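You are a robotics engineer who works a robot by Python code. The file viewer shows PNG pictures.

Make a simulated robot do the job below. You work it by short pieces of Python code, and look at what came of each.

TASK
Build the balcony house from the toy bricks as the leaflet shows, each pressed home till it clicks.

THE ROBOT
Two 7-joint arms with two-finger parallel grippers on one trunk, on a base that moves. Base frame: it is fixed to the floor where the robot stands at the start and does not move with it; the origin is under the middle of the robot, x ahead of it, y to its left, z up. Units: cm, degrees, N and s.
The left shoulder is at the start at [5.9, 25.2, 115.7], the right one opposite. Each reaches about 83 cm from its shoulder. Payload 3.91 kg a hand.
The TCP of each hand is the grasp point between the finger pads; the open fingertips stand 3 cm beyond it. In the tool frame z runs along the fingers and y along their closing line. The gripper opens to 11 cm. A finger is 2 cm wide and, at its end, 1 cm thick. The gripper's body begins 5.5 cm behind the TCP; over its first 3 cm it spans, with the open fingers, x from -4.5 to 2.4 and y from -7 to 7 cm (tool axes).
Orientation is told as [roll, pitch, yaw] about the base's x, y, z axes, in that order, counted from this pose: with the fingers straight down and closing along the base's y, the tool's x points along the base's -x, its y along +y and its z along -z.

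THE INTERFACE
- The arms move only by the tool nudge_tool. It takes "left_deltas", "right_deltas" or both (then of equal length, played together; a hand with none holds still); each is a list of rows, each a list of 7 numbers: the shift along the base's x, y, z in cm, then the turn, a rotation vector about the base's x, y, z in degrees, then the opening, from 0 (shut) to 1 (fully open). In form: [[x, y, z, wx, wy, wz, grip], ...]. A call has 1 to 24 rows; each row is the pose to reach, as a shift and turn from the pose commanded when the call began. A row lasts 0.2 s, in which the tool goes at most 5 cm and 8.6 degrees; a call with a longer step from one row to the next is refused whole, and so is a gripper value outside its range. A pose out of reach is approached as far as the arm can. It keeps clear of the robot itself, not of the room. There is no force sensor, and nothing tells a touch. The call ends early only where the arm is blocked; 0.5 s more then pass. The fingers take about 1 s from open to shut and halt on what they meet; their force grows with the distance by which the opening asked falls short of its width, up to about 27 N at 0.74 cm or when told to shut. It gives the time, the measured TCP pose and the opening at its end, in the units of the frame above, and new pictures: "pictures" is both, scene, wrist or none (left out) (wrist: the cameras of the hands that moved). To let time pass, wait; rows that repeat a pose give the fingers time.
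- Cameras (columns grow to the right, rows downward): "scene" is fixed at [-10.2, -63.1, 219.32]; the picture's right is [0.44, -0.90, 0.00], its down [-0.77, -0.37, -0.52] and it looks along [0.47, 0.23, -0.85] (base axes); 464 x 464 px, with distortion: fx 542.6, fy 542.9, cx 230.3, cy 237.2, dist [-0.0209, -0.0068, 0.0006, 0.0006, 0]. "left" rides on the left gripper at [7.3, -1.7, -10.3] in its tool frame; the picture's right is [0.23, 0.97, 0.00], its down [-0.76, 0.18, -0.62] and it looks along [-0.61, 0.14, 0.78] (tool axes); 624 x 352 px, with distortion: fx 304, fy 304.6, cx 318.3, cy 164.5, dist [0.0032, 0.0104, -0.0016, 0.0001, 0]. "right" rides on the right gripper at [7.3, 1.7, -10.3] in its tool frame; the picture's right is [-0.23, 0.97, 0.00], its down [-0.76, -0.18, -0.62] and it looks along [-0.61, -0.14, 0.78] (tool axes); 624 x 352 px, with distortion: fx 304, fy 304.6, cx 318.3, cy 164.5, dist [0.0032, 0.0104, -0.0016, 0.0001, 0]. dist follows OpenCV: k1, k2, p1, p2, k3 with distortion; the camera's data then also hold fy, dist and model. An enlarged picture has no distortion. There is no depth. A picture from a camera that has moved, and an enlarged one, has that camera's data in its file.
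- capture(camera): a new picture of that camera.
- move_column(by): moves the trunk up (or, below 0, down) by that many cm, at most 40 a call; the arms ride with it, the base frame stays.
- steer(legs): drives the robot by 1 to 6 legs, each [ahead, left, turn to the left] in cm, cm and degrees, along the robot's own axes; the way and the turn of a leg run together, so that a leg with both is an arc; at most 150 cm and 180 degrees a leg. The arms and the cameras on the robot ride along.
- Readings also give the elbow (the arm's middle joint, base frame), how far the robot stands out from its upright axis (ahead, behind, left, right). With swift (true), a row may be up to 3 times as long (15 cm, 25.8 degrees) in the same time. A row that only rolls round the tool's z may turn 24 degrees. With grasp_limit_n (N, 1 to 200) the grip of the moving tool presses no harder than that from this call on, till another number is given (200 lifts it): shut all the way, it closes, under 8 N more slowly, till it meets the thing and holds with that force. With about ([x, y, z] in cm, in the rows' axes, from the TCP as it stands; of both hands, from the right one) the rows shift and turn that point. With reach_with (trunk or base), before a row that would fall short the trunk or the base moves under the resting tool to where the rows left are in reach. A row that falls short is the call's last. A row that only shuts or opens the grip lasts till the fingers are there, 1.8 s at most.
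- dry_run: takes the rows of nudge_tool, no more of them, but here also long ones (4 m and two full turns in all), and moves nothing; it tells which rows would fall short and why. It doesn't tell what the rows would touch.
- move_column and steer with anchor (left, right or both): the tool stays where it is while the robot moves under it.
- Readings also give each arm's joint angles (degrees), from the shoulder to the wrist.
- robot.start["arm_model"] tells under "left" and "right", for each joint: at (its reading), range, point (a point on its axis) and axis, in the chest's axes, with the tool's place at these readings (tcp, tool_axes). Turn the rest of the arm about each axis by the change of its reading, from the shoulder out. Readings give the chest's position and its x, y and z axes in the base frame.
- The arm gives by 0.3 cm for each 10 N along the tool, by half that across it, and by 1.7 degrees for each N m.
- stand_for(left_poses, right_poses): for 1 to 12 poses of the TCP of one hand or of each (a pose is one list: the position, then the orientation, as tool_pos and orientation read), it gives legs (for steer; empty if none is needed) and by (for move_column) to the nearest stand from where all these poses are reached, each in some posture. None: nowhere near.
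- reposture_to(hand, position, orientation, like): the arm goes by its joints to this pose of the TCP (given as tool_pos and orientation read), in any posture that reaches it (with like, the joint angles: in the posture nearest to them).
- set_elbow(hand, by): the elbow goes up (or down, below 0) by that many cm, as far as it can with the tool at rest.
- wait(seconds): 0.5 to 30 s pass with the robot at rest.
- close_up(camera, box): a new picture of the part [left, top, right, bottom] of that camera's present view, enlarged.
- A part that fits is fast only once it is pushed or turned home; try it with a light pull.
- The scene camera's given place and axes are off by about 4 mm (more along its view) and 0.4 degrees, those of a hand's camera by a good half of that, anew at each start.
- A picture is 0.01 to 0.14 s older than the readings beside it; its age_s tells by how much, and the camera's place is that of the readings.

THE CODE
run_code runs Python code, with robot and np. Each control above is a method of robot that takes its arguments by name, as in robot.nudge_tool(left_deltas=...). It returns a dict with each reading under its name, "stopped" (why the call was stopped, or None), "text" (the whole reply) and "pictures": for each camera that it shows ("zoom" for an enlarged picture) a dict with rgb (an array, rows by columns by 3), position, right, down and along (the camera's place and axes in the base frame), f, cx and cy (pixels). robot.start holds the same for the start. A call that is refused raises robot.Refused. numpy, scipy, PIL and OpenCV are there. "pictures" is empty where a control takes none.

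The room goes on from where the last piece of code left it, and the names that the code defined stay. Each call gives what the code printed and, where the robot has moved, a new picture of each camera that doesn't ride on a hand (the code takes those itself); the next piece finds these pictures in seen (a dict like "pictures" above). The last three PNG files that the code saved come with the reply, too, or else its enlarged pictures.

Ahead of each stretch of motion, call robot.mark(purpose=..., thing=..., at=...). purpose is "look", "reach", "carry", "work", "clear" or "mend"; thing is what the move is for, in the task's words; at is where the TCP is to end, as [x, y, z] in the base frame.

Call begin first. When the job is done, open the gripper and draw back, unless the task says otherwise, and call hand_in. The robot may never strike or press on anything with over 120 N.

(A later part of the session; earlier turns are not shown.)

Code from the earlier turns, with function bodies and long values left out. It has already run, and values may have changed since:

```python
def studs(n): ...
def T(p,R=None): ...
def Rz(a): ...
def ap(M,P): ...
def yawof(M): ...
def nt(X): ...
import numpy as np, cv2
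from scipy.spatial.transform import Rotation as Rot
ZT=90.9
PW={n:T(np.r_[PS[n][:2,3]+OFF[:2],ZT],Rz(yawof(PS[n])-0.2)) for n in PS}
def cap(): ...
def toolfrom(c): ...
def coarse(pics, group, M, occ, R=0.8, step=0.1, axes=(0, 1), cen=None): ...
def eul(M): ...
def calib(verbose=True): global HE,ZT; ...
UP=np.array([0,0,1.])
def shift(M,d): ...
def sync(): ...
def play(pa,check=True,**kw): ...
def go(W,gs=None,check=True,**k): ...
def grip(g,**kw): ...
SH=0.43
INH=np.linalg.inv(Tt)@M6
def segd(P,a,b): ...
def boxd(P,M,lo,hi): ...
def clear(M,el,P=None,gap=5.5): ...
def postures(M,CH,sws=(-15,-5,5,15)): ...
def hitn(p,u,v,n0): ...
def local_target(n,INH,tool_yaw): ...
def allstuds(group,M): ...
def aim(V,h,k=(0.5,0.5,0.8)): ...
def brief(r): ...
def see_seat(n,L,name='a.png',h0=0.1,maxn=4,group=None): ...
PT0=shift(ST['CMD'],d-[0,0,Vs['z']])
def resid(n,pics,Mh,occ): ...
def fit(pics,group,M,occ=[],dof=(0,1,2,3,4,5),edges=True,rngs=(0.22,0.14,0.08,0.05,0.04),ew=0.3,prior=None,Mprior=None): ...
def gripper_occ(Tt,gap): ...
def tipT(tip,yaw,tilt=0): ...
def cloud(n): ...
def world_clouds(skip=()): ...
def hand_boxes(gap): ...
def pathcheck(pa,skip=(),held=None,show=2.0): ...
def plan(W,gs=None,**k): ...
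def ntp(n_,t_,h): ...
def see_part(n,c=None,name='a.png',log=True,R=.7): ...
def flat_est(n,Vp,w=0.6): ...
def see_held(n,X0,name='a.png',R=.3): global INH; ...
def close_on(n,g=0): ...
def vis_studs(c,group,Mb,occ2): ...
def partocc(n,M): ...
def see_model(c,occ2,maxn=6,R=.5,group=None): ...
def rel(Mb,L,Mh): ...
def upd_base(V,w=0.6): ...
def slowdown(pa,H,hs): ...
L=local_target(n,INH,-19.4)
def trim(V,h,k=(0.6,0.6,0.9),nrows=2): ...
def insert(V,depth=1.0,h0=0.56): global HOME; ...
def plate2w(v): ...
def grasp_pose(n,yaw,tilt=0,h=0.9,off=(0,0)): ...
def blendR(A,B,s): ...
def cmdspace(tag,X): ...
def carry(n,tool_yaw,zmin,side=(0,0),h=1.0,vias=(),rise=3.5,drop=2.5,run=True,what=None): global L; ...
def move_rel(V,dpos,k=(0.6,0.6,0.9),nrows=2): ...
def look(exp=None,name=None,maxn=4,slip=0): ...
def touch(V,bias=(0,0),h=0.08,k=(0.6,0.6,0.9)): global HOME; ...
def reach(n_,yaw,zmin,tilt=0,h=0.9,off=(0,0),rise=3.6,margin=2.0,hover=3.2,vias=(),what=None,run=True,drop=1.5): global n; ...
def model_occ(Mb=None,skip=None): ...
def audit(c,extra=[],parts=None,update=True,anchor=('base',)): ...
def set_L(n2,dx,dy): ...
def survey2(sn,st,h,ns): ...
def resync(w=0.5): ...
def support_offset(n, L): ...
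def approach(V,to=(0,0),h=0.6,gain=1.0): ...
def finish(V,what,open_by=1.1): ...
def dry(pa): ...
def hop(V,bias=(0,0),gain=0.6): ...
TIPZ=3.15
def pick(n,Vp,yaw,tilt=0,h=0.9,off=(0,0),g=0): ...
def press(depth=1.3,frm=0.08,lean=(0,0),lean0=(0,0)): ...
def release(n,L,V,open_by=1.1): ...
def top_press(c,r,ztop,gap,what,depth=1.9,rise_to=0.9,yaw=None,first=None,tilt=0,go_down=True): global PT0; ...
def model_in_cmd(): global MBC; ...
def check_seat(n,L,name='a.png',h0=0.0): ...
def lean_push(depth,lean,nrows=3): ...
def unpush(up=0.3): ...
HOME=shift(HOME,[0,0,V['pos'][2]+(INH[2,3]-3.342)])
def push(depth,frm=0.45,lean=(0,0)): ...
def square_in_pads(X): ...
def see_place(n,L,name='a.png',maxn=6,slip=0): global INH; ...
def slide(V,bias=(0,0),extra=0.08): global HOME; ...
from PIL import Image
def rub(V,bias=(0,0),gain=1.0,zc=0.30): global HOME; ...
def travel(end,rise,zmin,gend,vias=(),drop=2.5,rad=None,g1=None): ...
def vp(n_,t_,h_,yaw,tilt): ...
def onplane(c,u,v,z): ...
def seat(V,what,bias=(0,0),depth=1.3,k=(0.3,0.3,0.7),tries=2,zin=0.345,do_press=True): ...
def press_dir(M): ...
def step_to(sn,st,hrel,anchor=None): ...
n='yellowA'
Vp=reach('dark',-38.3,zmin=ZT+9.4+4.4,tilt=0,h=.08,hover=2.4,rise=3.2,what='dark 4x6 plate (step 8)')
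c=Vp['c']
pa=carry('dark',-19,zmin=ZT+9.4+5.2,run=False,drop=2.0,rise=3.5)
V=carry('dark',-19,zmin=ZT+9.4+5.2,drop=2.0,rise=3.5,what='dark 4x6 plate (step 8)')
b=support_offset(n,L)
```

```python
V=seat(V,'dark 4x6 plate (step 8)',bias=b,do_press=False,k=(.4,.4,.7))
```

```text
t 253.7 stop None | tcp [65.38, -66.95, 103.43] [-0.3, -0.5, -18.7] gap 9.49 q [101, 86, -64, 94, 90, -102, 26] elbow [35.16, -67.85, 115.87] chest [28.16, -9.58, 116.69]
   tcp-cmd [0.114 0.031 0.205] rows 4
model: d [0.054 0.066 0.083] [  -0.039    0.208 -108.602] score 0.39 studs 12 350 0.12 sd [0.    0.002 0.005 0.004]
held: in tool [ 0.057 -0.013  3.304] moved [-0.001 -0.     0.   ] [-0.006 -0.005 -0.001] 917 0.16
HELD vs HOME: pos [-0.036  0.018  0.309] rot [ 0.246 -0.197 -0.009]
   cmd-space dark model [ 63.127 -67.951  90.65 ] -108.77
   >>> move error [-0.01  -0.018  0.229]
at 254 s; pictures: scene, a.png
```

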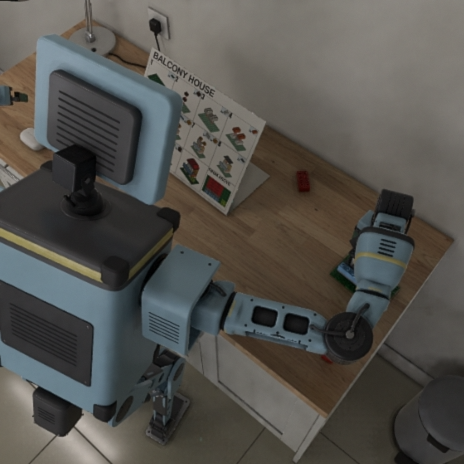

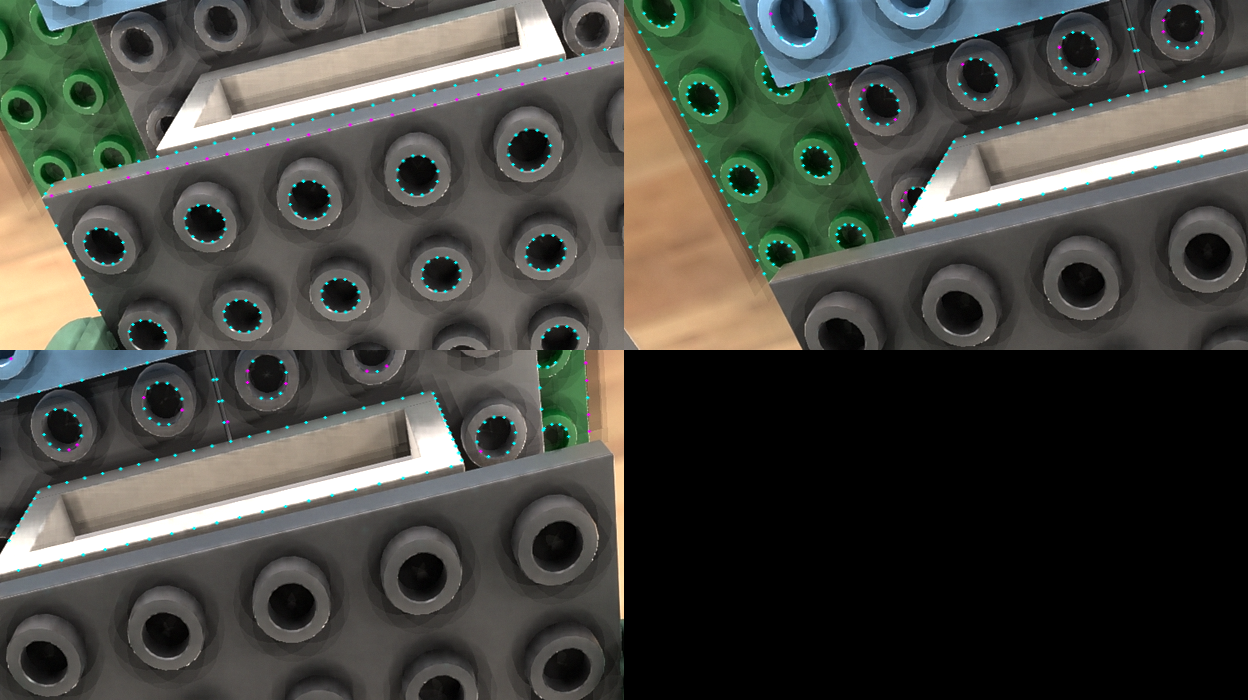

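```python
press(0.95,frm=.08); V=look(slip=.4)
```

```text
t 254.5 stop None | tcp [65.32, -67.02, 103.34] [-0.2, -0.7, -18.7] gap 9.49 q [101, 86, -64, 94, 89, -101, 26] elbow [34.99, -67.68, 115.99] chest [28.06, -9.26, 116.73]
   tcp-cmd [ 0.054 -0.038  1.145] rows 3
model: d [-0.103  0.007  0.149] [   0.019    0.248 -108.663] score 0.32 studs 14 313 0.13 sd [0.    0.002 0.006 0.004]
held: in tool [ 0.058 -0.013  3.304] moved [ 0. -0. -0.] [0.005 0.002 0.001] 880 0.17
HELD vs HOME: pos [-0.037  0.019  0.244] rot [ 0.657 -0.159 -0.011]
   cmd-space dark model [ 63.061 -67.938  89.699] -108.77
at 255 s; pictures: scene, a.png
```

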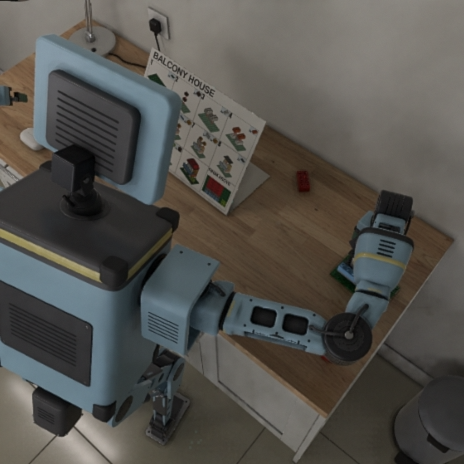

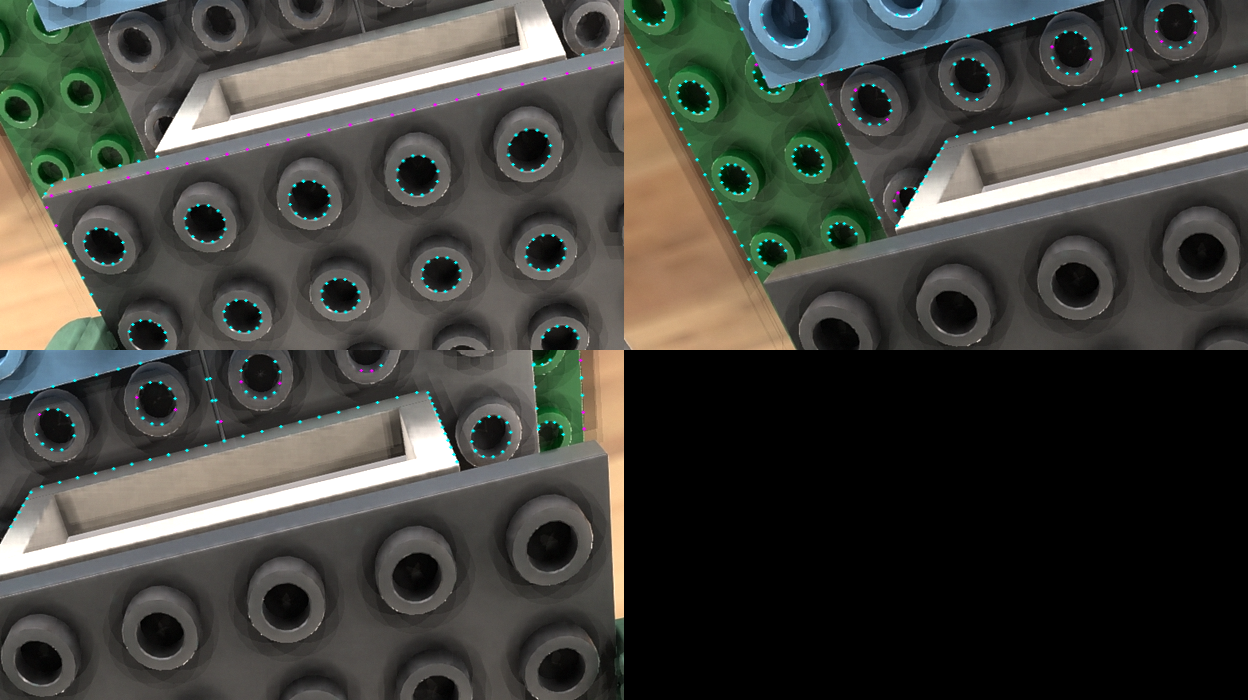

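```python
HOME=shift(HOME,[0,0,V['pos'][2]])
robot.mark(purpose='work',thing='dark 4x6 plate (step 8): let go to press from the top',at=HOME[:3,3].tolist())
release(n,L,V,1.0); model_in_cmd(); pos,rot=check_seat(n,L,h0=.24)
top_press(4,1.85,9.6+SH,7.0,'dark 4x6 plate (step 8)',rise_to=1.0,go_down=False)
pos,rot=check_seat(n,L,h0=.24)
c=cap(); Image.fromarray(c['rgb']).resize((1248,704)).save('b.png')
print('tips in plate frame',ap(np.linalg.inv(PW['base'])@toolfrom(c),[0,0,TIPZ]))
```

```text
t 255.6 stop None | tcp [65.17, -67.01, 103.47] [-0.1, -0.3, -18.6] gap 10.57 q [101, 86, -64, 94, 90, -102, 26] elbow [34.99, -67.68, 115.99] chest [28.26, -9.54, 116.65]
   tcp-cmd [-0.096 -0.029  0.14 ] rows 4
model: d [-0.165  0.099 -0.073] [  -0.058    0.285 -108.707] score 0.32 studs 16 364 0.14 sd [0.    0.002 0.006 0.004]
   model in cmd space [ 63.208 -67.95   90.82 ] -108.72223138929284
model: d [-0.067  0.039 -0.051] [  -0.056    0.282 -108.708] score 0.34 studs 15 361 0.13 sd [0.    0.002 0.005 0.004]
SEAT dark pos [-0.035  0.019  0.241] rot [ 0.664 -0.147 -0.015] 904 0.16 | tips vs stud tops -0.67
t 256.7 stop None | tcp [65.64, -67.01, 104.97] [-0.1, -0.2, -18.6] gap 6.98 q [102, 85, -62, 92, 89, -105, 26] elbow [35.34, -67.67, 115.98] chest [28.26, -9.55, 116.66]
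   tcp-cmd [ 0.176  0.016 -0.03 ] rows 4
model: d [-0.038 -0.169 -0.049] [  -0.319    0.222 -108.542] score 0.38 studs 7 270 0.15 sd [0.001 0.004 0.01  0.01 ]
SEAT dark pos [-0.033  0.004  0.245] rot [ 0.772 -0.168 -0.085] 905 0.16 | tips vs stud tops 0.92
tips in plate frame [[-1.618  1.976 10.915]]
at 257 s; pictures: scene, a.png, b.png
```

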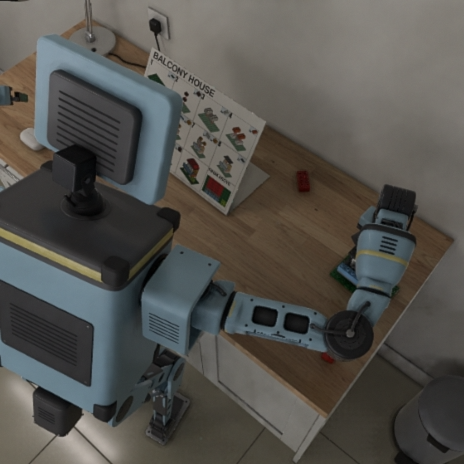

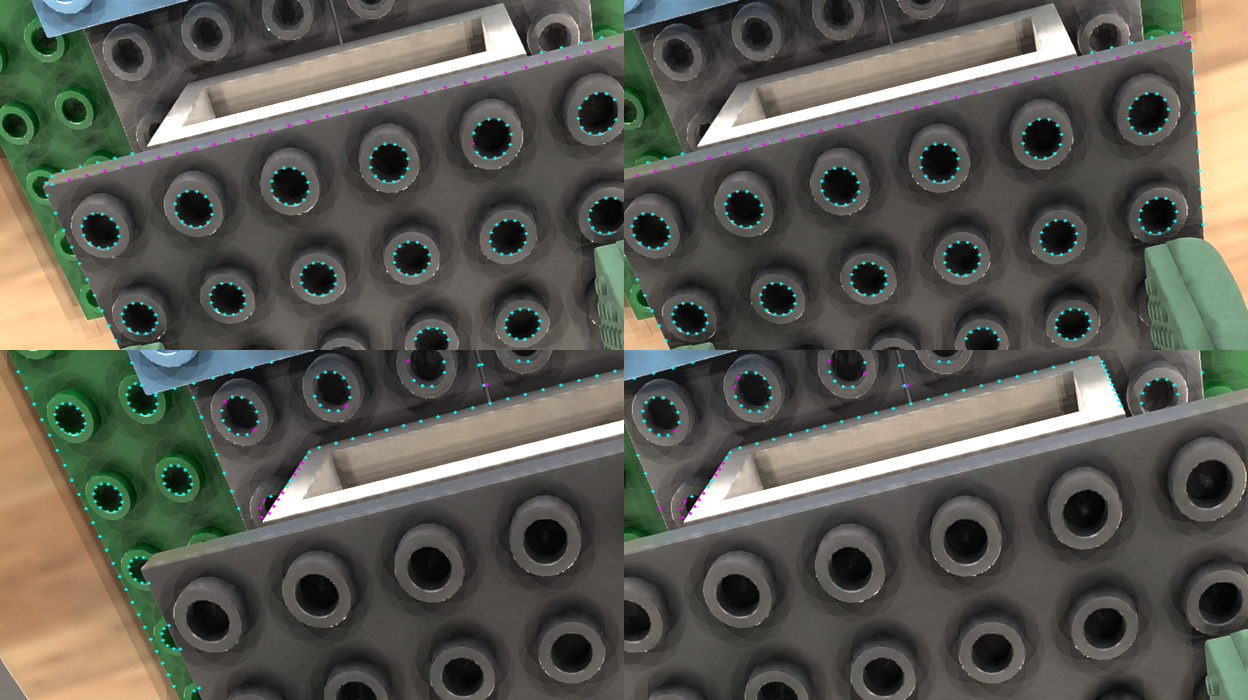

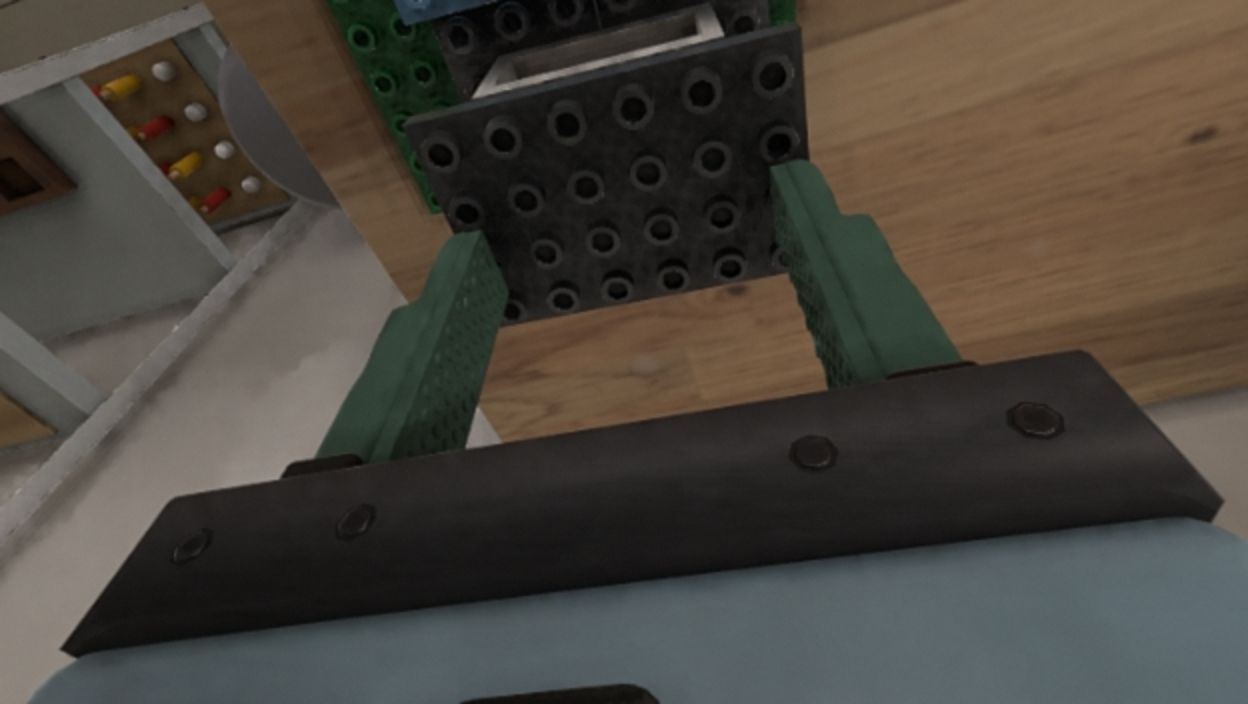

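```python
push(2.1,frm=.5,lean=(-1.0,0)); pos,rot=check_seat(n,L,h0=.08)
```

```text
t 258.4 stop None | tcp [65.57, -67.01, 104.04] [0.0, -0.2, -18.6] gap 6.98 q [100, 85, -63, 92, 89, -103, 25] elbow [35.32, -67.63, 115.98] chest [27.99, -9.28, 116.65]
   tcp-cmd [0.054 0.033 2.14 ] rows 8
model: d [0.079 0.169 0.046] [  -0.075    0.346 -108.585] score 0.37 studs 8 280 0.13 sd [0.001 0.004 0.01  0.009]
SEAT dark pos [-0.037  0.013 -0.052] rot [ 0.177 -0.21  -0.083] 800 0.16 | tips vs stud tops -0.06
at 258 s; pictures: scene, a.png
```

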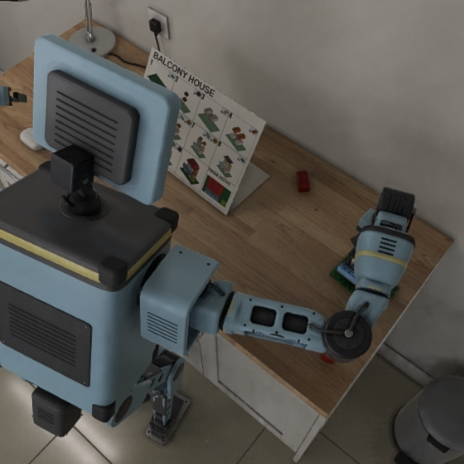

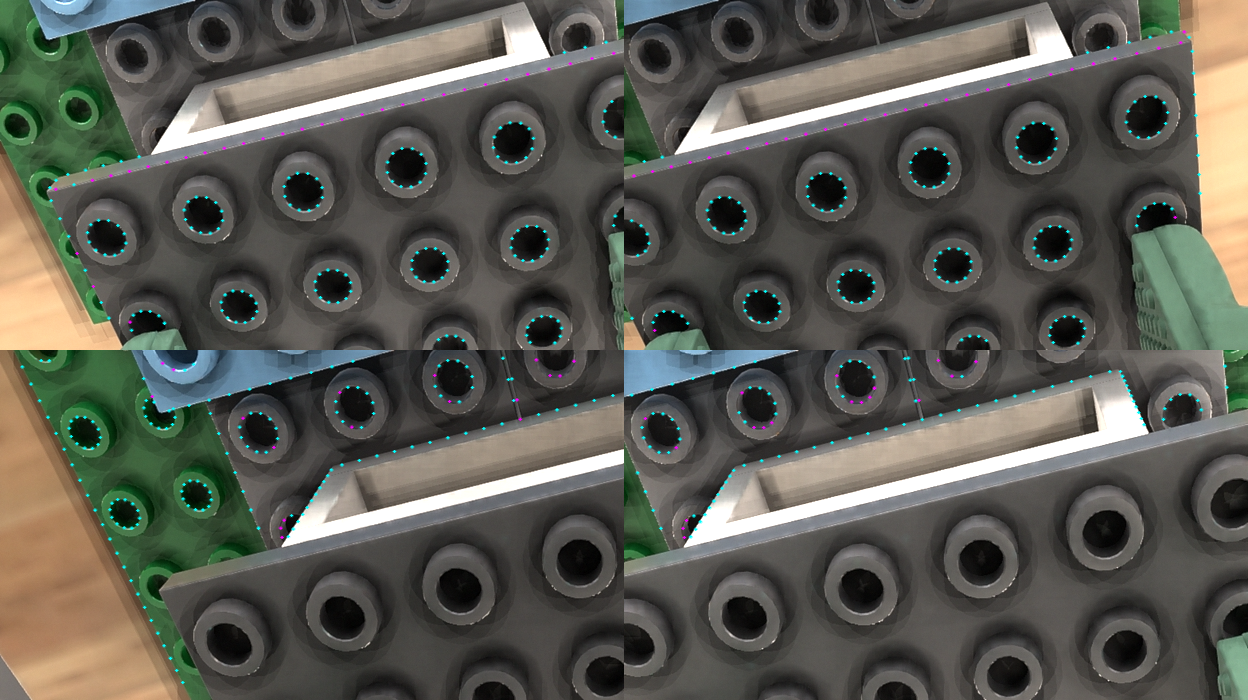

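```python
robot.mark(purpose='clear',thing='dark 4x6 plate (step 8)',at=shift(PT0,[0,0,.6])[:3,3].tolist())
play(unpush(0.6),check=False); pos,rot=check_seat(n,L); set_L(n,-.034,.025)
print(yawof(PW['slopeA']),nt(PW['slopeA'][:3,3]), yawof(PW['base']))
pa=reach('slopeA',85.7,zmin=ZT+6,tilt=0,h=.8,hover=3.2,rise=2.0,vias=[ntp(66,-52,15)],run=False); Gp,w=grasp_pose('slopeA',85.7,0,.8); dry(pa+[(Gp,pa[-1][1])])
print(np.array([[*nt(p[0][:3,3])] for p in pa]).round(1))
X_=np.linalg.inv(Gp)@PW['slopeA']; print(local_target('slopeA',X_,71.3))
```

```text
t 260.6 stop None | tcp [65.36, -66.93, 104.55] [0.0, 0.0, -18.7] gap 6.97 q [100, 85, -62, 93, 90, -104, 26] elbow [35.68, -67.76, 115.73] chest [28.13, -9.51, 116.7]
   tcp-cmd [-0.104  0.096 -0.05 ] rows 6
model: d [ 0.002 -0.052  0.074] [  -0.128    0.329 -108.623] score 0.37 studs 8 291 0.13 sd [0.    0.004 0.01  0.009]
SEAT dark pos [-0.038  0.014 -0.047] rot [ 0.099 -0.223 -0.027] 858 0.16 | tips vs stud tops 0.44
175.44038080013553 [ 56.625 -54.552  90.863] -108.6149469285281
clearances: tip-table 0.80@17, tip-slopeA 1.00@17, tip-dark 1.20@0, finger-slopeA 1.37@17 | rows 18
   dry: every row is in reach
[[ 79.6 -49.2 106.1]
 [ 78.5 -49.4 106.5]
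 [ 76.6 -49.8 106.4]
 [ 74.7 -50.2 106.3]
 [ 72.7 -50.6 106.2]
 [ 70.8 -51.  106.1]
 [ 69.  -51.4 105.8]
 [ 67.3 -51.8 105.4]
 [ 65.5 -52.2 104.8]
 [ 63.7 -52.7 104. ]
 [ 62.  -53.1 103.1]
 [ 60.3 -53.5 102. ]
 [ 58.7 -54.  100.9]
 [ 57.4 -54.3 100. ]
 [ 56.7 -54.5  99.1]
 [ 56.6 -54.6  98. ]]
[[ 0.   1.   0.  -4.8]
 [-1.   0.  -0.   1.6]
 [-0.   0.   1.   9.6]
 [ 0.   0.   0.   1. ]]
at 261 s; pictures: scene, a.png
```

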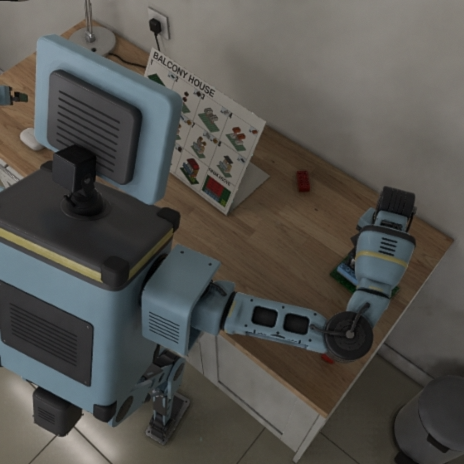

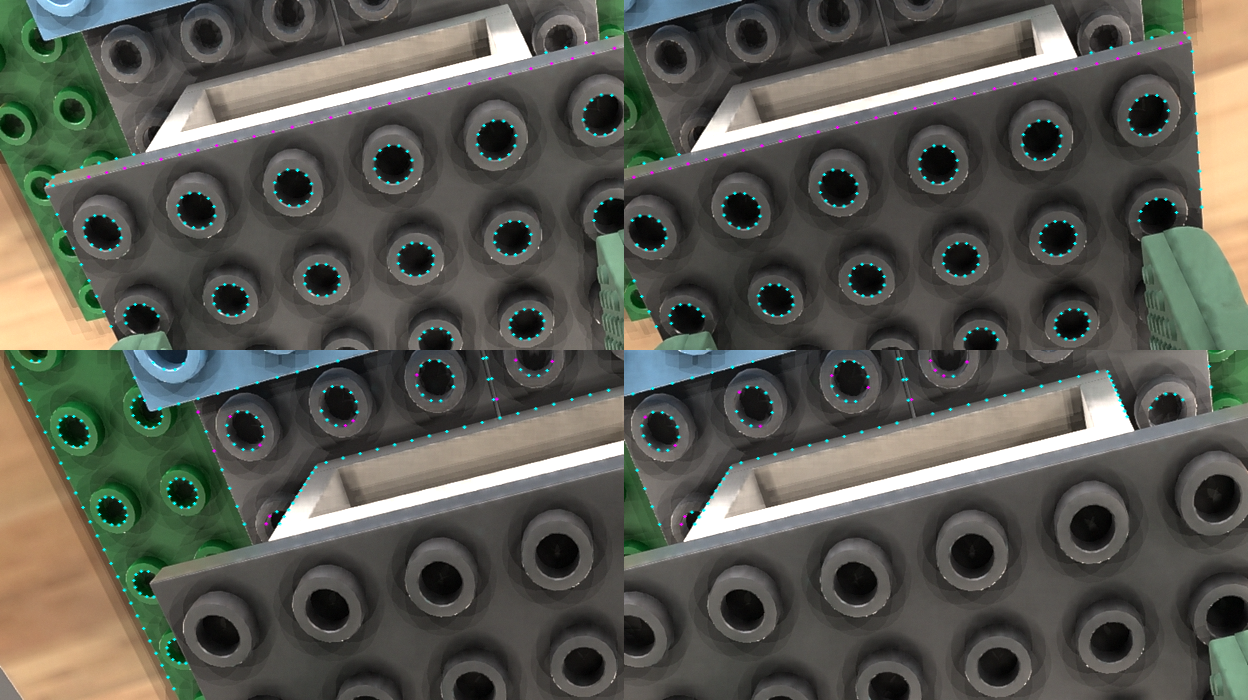

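```python
print(studs('slopeA'))
Vp=reach('slopeA',85.7,zmin=ZT+6,tilt=0,h=.8,hover=3.2,rise=2.0,vias=[ntp(66,-52,15)],what='red slope brick (step 9)')
c=Vp['c']; Image.fromarray(c['rgb']).resize((1248,704)).save('b.png')
```

```text
[[-2.4   0.8   2.35]
 [-0.8   0.8   2.35]
 [ 0.8   0.8   2.35]
 [ 2.4   0.8   2.35]]
clearances: tip-table 0.80@17, tip-slopeA 1.00@17, tip-dark 1.20@0, finger-slopeA 1.37@17 | rows 18
t 264.4 stop None | tcp [41.78, -66.44, 98.0] [-0.1, 0.1, 85.5] gap 8.28 q [107, 130, -84, 127, 94, -86, -88] elbow [11.08, -62.22, 118.81] chest [28.22, -9.65, 116.79]
   tcp-cmd [ 0.034  0.19  -0.013] rows 16
slopeA score 0.38 d [0.123 0.06  0.09 ] rp [-0.703  0.157] dyaw -0.16 424 0.25 | in tool [ 0.029 -0.099  7.149]
at 264 s; pictures: scene, a.png, b.png
```

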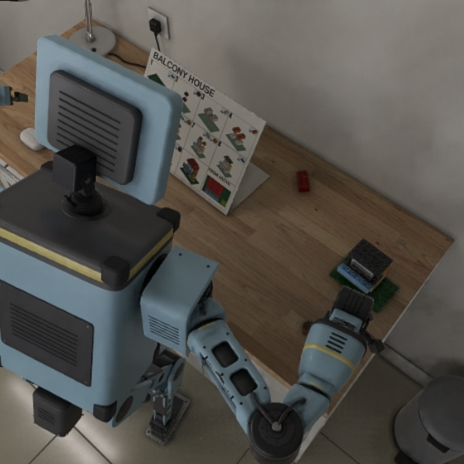

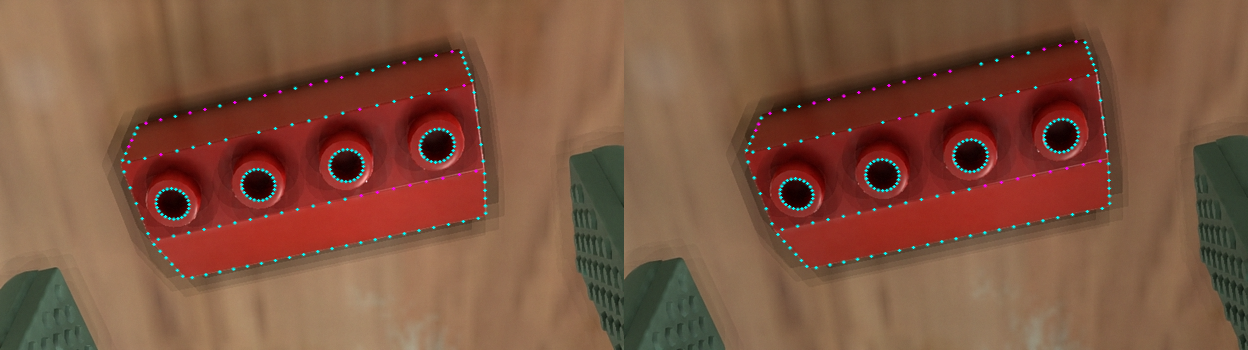

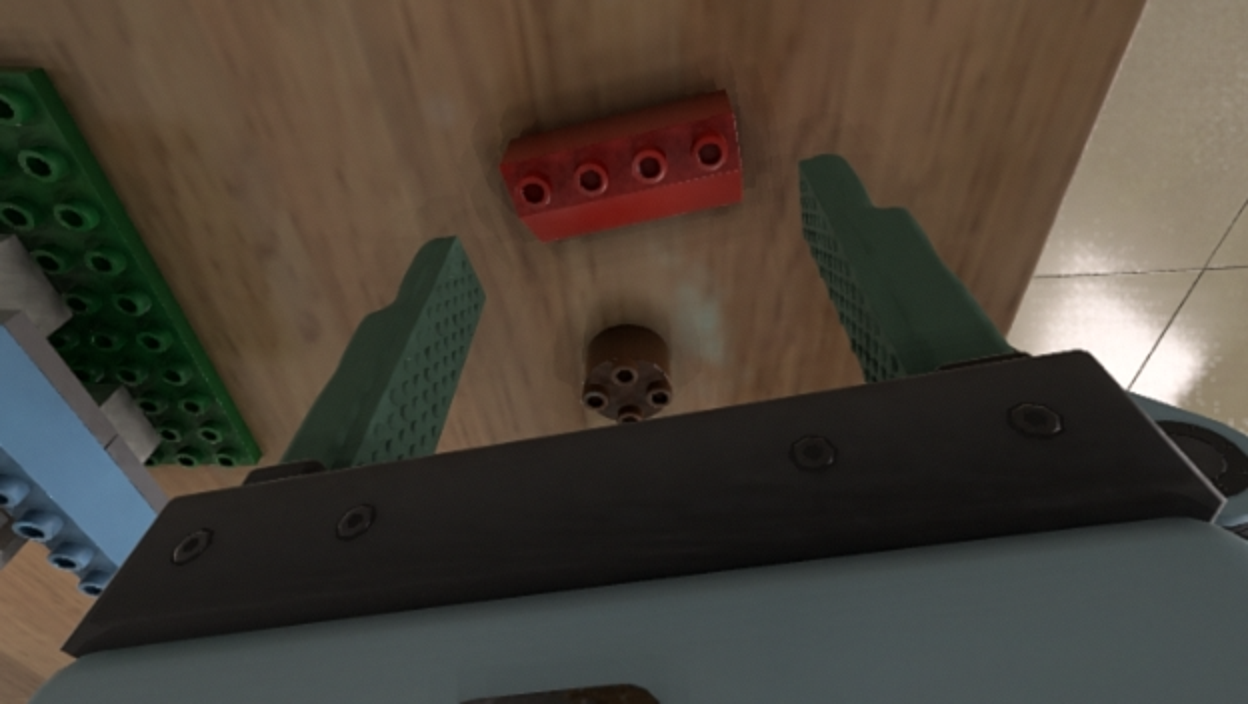

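```python
pick('slopeA',Vp,85.7,tilt=0,h=.8)
CORR={}
def set_corr(n):
    """the part stands flat on the counter: take out the fit's roll bias about its stud row"""
    Mh=toolfrom(cap())@INH; up=Mh[:3,:3].T@UP; a=np.arctan2(-up[1],up[2]); R=Rot.from_rotvec([a,0,0]).as_matrix(); p=np.array([0,.8,2.35])
    CORR[n]=T(p-R@p,R); print('roll bias %.2f'%np.degrees(a),'->',eul(Mh@CORR[n])[:2],CORR[n][:3,3])
set_corr('slopeA')
_see_place=see_place
def see_place(n,L,**k):
    V=_see_place(n,L,**k)
    if n in CORR:
        V['Mh']=V['Mh']@CORR[n]; V['pos'],V['rot']=rel(V['Mb'],L,V['Mh']); print('   corrected: pos',V['pos'],'rot',V['rot'])
    return V
pa=carry('slopeA',71.3,zmin=ZT+10.1+5.6,run=False,drop=2.0,rise=3.5); dry(pa)
print(np.array([[*nt(p[0][:3,3])] for p in pa]).round(1))
```

```text
clearances: tip-table 0.80@3, tip-slopeA 0.98@2 | rows 4
t 266.0 stop None | tcp [41.91, -66.51, 94.73] [-0.1, 0.1, 85.5] gap 8.28 q [106, 129, -91, 127, 90, -81, -88] elbow [11.41, -62.37, 118.17] chest [28.29, -9.63, 116.48]
   tcp-cmd [ 0.094  0.098 -0.084] rows 4
slopeA score 0.38 d [ 0.151 -0.041  0.009] rp [-0.711  0.044] dyaw 0.01 414 0.28 | in tool [0.004 0.007 3.785]
   expected in tool [0.   0.   3.95]
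t 267.0 stop None | tcp [41.87, -66.44, 94.65] [-0.1, 0.2, 85.5] gap 6.24 q [106, 129, -90, 127, 90, -81, -87] elbow [11.41, -62.45, 118.54] chest [28.28, -9.63, 116.48]
   tcp-cmd [ 0.054  0.168 -0.164] rows 1
held slopeA score 0.38 in tool [-0.015 -0.016  3.916] rp world [-0.68  -0.073] vs before [-0.019 -0.016  0.131] [-0.151  0.042 -0.076] 382 0.23
roll bias 0.68 -> [ 0.    -0.073] [ 0.     0.028 -0.009]
clearances: held-dark 0.57@10, held-table 0.74@0, held-window 1.21@10, held-yellowC 1.21@10, tip-dark 1.35@10 | rows 11
   dry: every row is in reach
[[ 56.7 -54.5  96.3]
 [ 56.7 -54.5  99.2]
 [ 56.7 -54.5 103.4]
 [ 58.6 -53.8 106.6]
 [ 62.5 -52.3 106.8]
 [ 66.5 -50.8 107. ]
 [ 70.5 -49.3 107.1]
 [ 74.4 -47.9 107.3]
 [ 77.8 -46.6 107.4]
 [ 79.6 -45.9 106.5]
 [ 79.6 -45.9 105.5]]
at 267 s; pictures: scene, a.png
```

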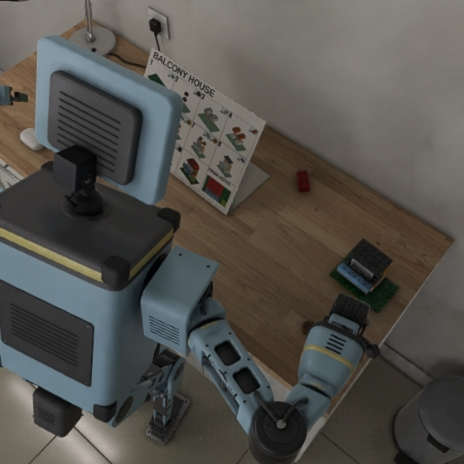

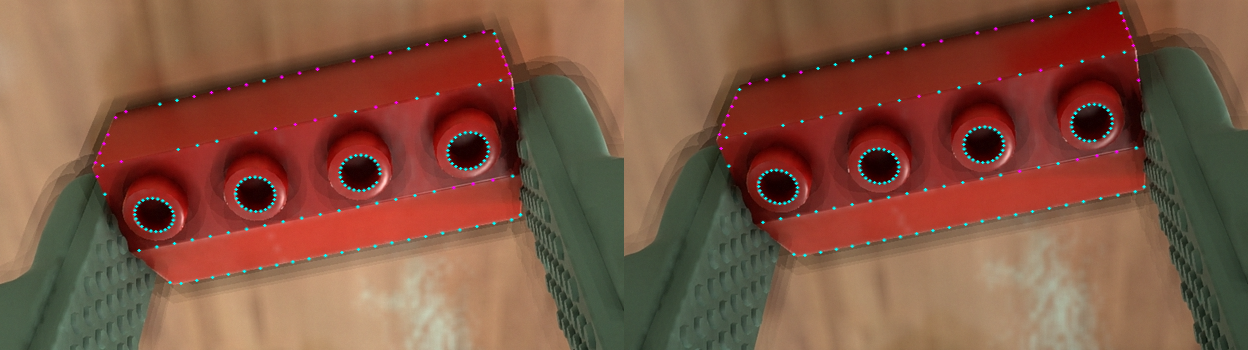

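```python
V=carry('slopeA',71.3,zmin=ZT+10.1+5.6,drop=2.0,rise=3.5,what='red slope brick (step 9)')
b=support_offset(n,L); print('b',b)
```

```text
clearances: held-dark 0.57@10, held-table 0.74@0, held-window 1.21@10, held-yellowC 1.21@10, tip-dark 1.35@10 | rows 11
t 269.8 stop None | tcp [66.13, -63.63, 105.29] [-0.1, 1.0, 71.3] gap 6.24 q [93, 82, -52, 97, 88, -107, -58] elbow [37.13, -67.48, 115.59] chest [28.09, -9.6, 116.97]
   tcp-cmd [-0.026  0.173 -0.196] rows 11
model: d [-0.029 -0.17  -0.042] [   0.22     0.086 -108.693] score 0.39 studs 14 386 0.24 sd [0.001 0.003 0.014 0.01 ]
held: in tool [ 0.013 -0.018  3.911] moved [ 0.027 -0.002 -0.005] [0.056 0.417 0.009] 391 0.21
HELD vs HOME: pos [-0.208 -0.072  1.03 ] rot [-0.095 -0.725 -0.064]
   corrected: pos [-0.18  -0.072  1.021] rot [-0.095 -1.404 -0.064]
   cmd-space slopeA model [ 63.164 -68.097  90.915] -108.56
b [-0.034  0.025]
at 270 s; pictures: scene, a.png
```

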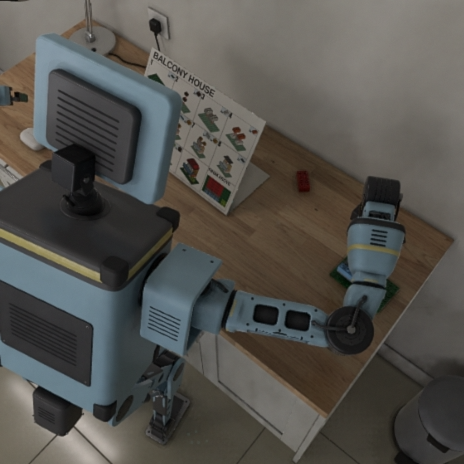

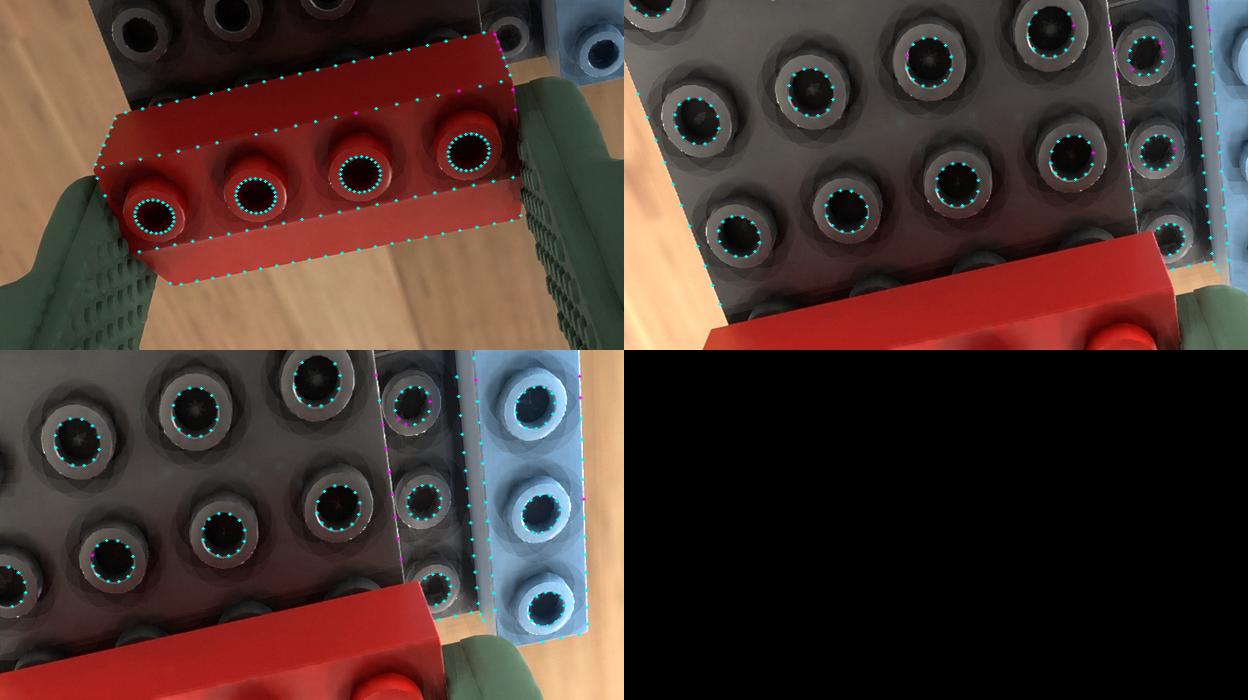

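```python
UPT={}
def rollfix(Mh,up_w):
    up=Mh[:3,:3].T@up_w; a=np.arctan2(-up[1],up[2]); R=Rot.from_rotvec([a,0,0]).as_matrix(); p=np.array([0,.8,2.35]); return T(p-R@p,R),np.degrees(a)
a_=np.radians(0.26); R_=Rot.from_rotvec([a_,0,0]).as_matrix(); UPT['slopeA']=(INH[:3,:3]@R_)[:,2]
def fixV(V,n):
    Cc,a=rollfix(V['Mh'],V['Tt'][:3,:3]@UPT[n]); V['Mh']=V['Mh']@Cc; V['pos'],V['rot']=rel(V['Mb'],V['L'],V['Mh']); print('   roll held as at the pick (%.2f): pos'%a,V['pos'],'rot',V['rot'])
def see_place(n,L,**k):
    V=_see_place(n,L,**k)
    if n in UPT: fixV(V,n)
    return V
fixV(V,n)
exp=move_rel(V,[*(np.array(b)-V['pos'][:2])*.9,.62-V['pos'][2]],k=(.7,.8,.8)); V=look(exp)
```

```text
roll held as at the pick (-0.42): pos [-0.198 -0.072  1.027] rot [-0.095 -0.985 -0.064]
t 270.4 stop None | tcp [66.16, -63.95, 105.0] [0.0, 0.2, 71.2] gap 6.24 q [93, 82, -52, 96, 89, -106, -59] elbow [36.87, -67.38, 115.47] chest [28.09, -9.61, 116.97]
   tcp-cmd [-0.013  0.063 -0.08 ] rows 2
model: d [-0.075 -0.067 -0.186] [   0.189    0.067 -108.775] score 0.39 studs 15 725 0.28 sd [0.    0.002 0.011 0.008]
held: in tool [ 0.011 -0.015  3.913] moved [-0.001  0.003  0.001] [-0.069  0.01  -0.068] 394 0.2
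HELD vs HOME: pos [0.07  0.035 0.733] rot [-0.246 -0.003 -0.052]
   roll held as at the pick (0.25): pos [0.08  0.035 0.729] rot [-0.246 -0.252 -0.051]
   cmd-space slopeA model [ 63.224 -67.987  90.802] -108.45
   >>> move error [0.13  0.02  0.109]
at 270 s; pictures: scene, a.png
```

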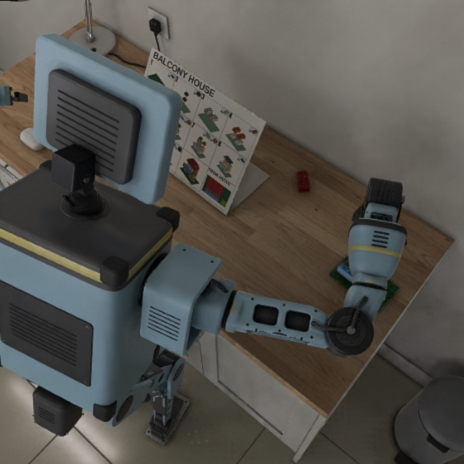

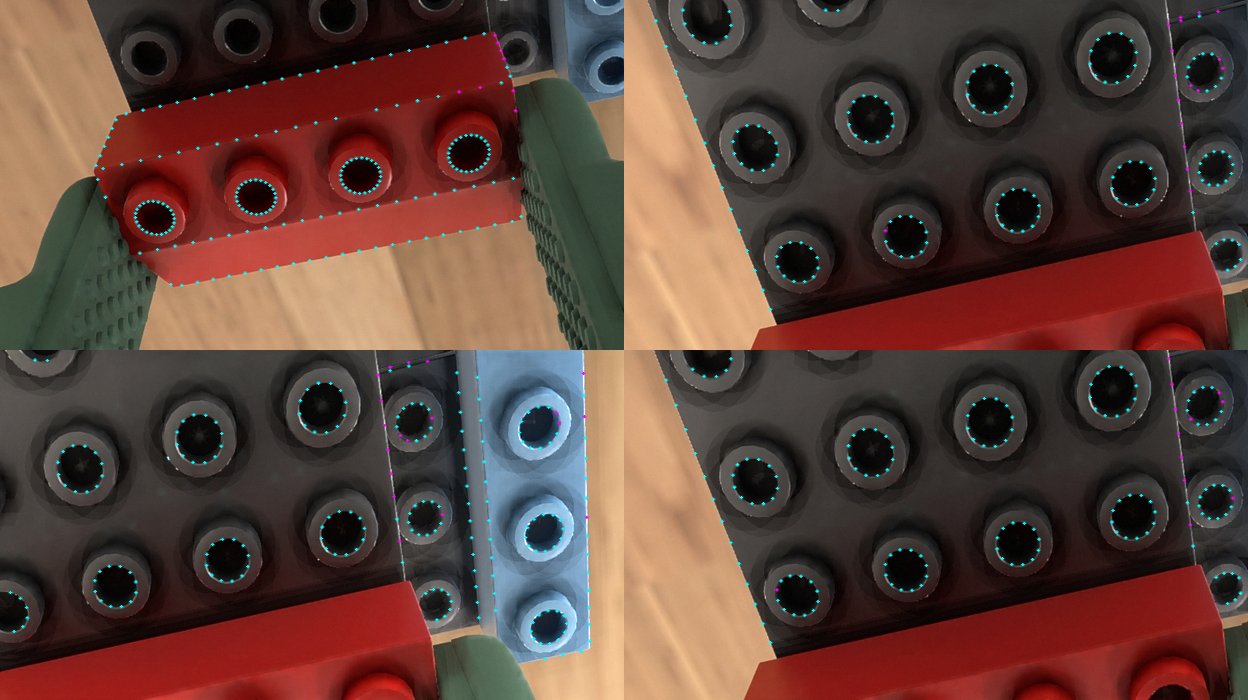

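```python
V=seat(V,'red slope brick (step 9)',bias=b,do_press=False)
```

```text
t 271.2 stop None | tcp [66.14, -63.87, 104.68] [-0.4, 0.1, 71.3] gap 6.24 q [92, 83, -52, 97, 89, -106, -59] elbow [36.78, -67.19, 115.44] chest [28.05, -9.57, 116.98]
   tcp-cmd [-0.056  0.036  0.249] rows 3
model: d [0.104 0.024 0.025] [   0.216    0.011 -108.73 ] score 0.39 studs 14 764 0.27 sd [0.    0.002 0.01  0.008]
held: in tool [ 0.006 -0.02   3.915] moved [-0.005 -0.005  0.003] [ 0.097 -0.08   0.06 ] 355 0.22
HELD vs HOME: pos [-0.075  0.034  0.309] rot [ 0.051  0.087 -0.058]
   roll held as at the pick (0.33): pos [-0.061  0.034  0.305] rot [ 0.05  -0.243 -0.058]
   cmd-space slopeA model [ 63.195 -67.993  90.571] -108.47
   >>> move error [-0.027  0.009  0.225]
at 271 s; pictures: scene, a.png
```

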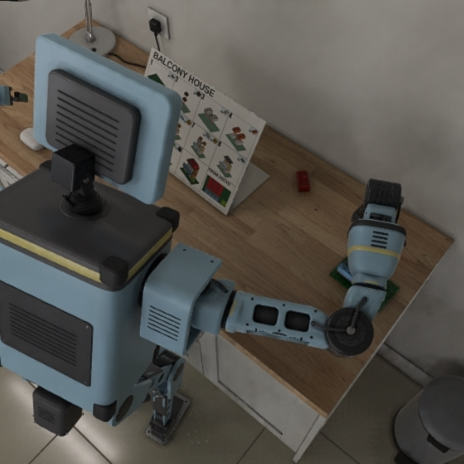

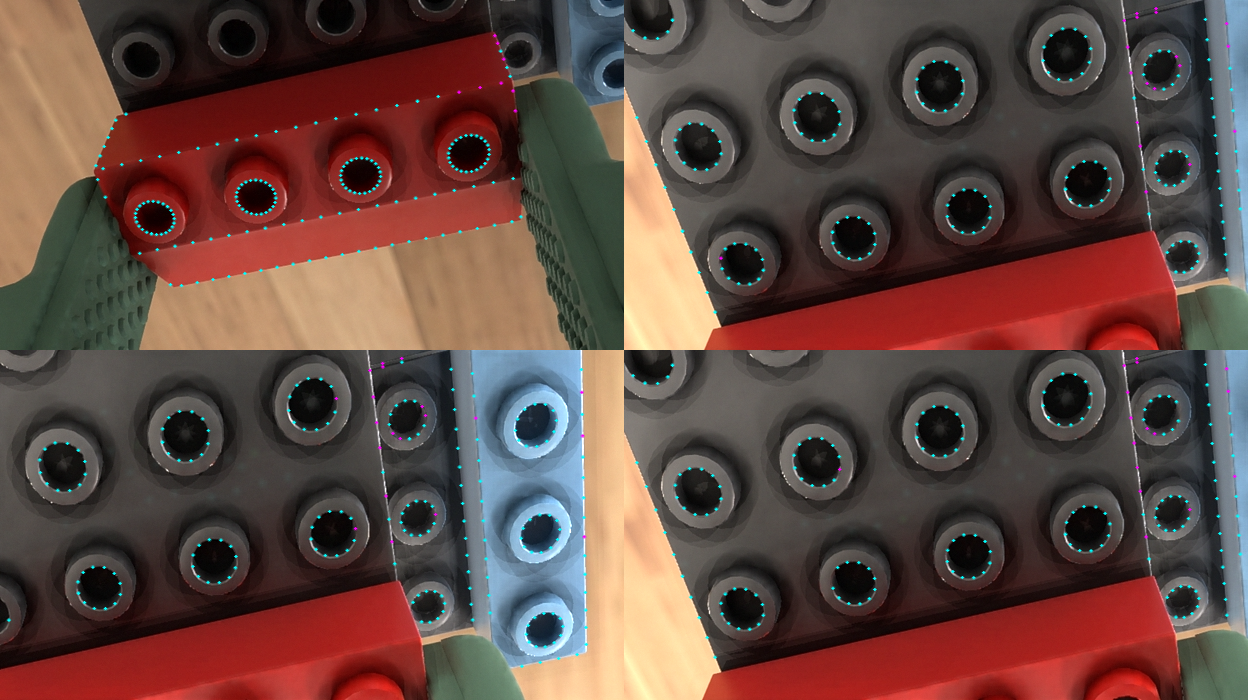

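```python
press(1.3,frm=.08); V=look(slip=.3)
```

```text
t 272.3 stop None | tcp [66.13, -63.9, 104.25] [-1.0, 0.0, 71.5] gap 6.27 q [91, 83, -52, 97, 88, -104, -59] elbow [36.42, -67.48, 115.32] chest [28.01, -9.3, 117.0]
   tcp-cmd [-0.068  0.007  1.199] rows 4
model: d [0.045 0.024 0.061] [   0.28     0.011 -108.752] score 0.39 studs 14 738 0.27 sd [0.    0.002 0.01  0.008]
held: in tool [ 0.005 -0.008  3.878] moved [-0.001  0.011 -0.038] [-0.748 -0.005 -0.022] 357 0.24
HELD vs HOME: pos [-0.073  0.031 -0.035] rot [-0.07   0.254  0.088]
   roll held as at the pick (0.33): pos [-0.059  0.031 -0.039] rot [-0.07  -0.08   0.088]
   cmd-space slopeA model [ 63.071 -67.977  89.604] -108.60
at 272 s; pictures: scene, a.png
```

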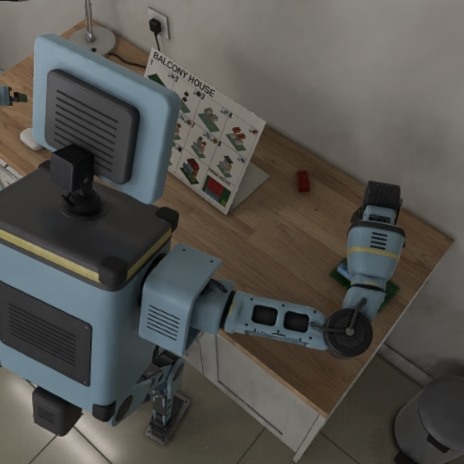

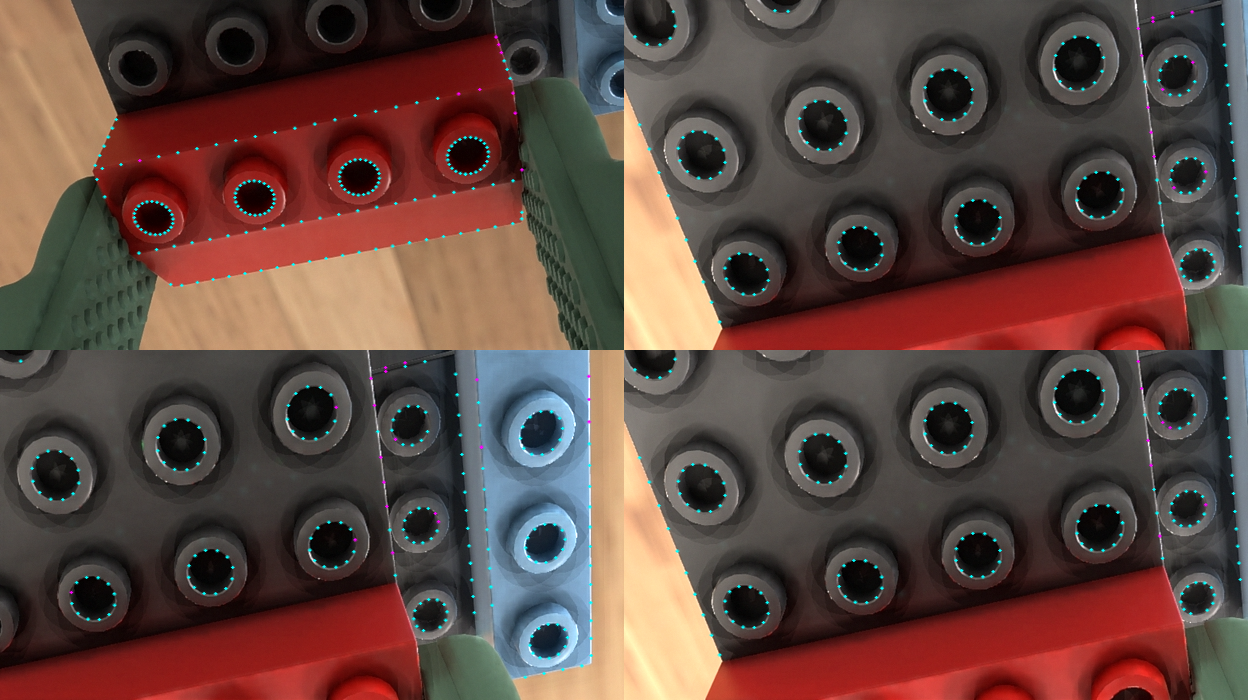

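```python
finish(V,'red slope brick (step 9)')
print(yawof(PW['red']),nt(PW['red'][:3,3]))
for yw in (119.1,29.1):
    pa=reach('red',yw,zmin=ZT+7,tilt=0,h=.85,hover=3.2,rise=3.4,vias=[ntp(87,-33,16)],run=False); Gp,w=grasp_pose('red',yw,0,.85); print(yw,w); dry(pa+[(Gp,pa[-1][1])])
print(np.array([[*nt(p[0][:3,3])] for p in pa]).round(1))
```

```text
t 273.6 stop None | tcp [66.15, -63.79, 104.26] [-0.2, 0.1, 71.4] gap 7.45 q [91, 83, -52, 97, 89, -105, -59] elbow [36.71, -67.58, 115.39] chest [28.12, -9.57, 116.91]
   tcp-cmd [-0.046  0.116 -0.026] rows 5
model: d [ 0.016 -0.074 -0.092] [   0.073    0.049 -108.796] score 0.39 studs 14 664 0.27 sd [0.    0.002 0.011 0.008]
SEAT slopeA pos [-0.06   0.028 -0.022] rot [-0.063  0.092  0.11 ] 383 0.1 | tips vs stud tops -1.74
28.88196802404402 [ 93.908 -19.242  90.863]
clearances: tip-slopeA 0.46@0, tip-table 0.85@12, tip-red 1.00@12, tip-dark 1.23@0, finger-slopeA 1.33@0, finger-red 1.40@12, body-wall 3.69@10 | rows 13
119.1 6.4
   dry: every row is in reach
clearances: tip-slopeA 0.46@0, tip-table 0.85@12, tip-red 1.00@12, tip-dark 1.23@0, finger-slopeA 1.33@0, finger-red 1.40@12, body-wall 3.75@10 | rows 13
29.1 3.2
   dry: every row is in reach
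[[ 79.7 -46.  105.7]
 [ 80.4 -44.7 107.6]
 [ 82.5 -41.1 107.4]
 [ 84.5 -37.5 107.1]
 [ 86.4 -33.9 106.3]
 [ 88.2 -30.4 105.2]
 [ 90.  -27.  103.7]
 [ 91.7 -23.7 101.9]
 [ 93.1 -20.9 100.4]
 [ 93.9 -19.3  99.1]
 [ 93.9 -19.2  98.1]]
at 274 s; pictures: scene, a.png
```

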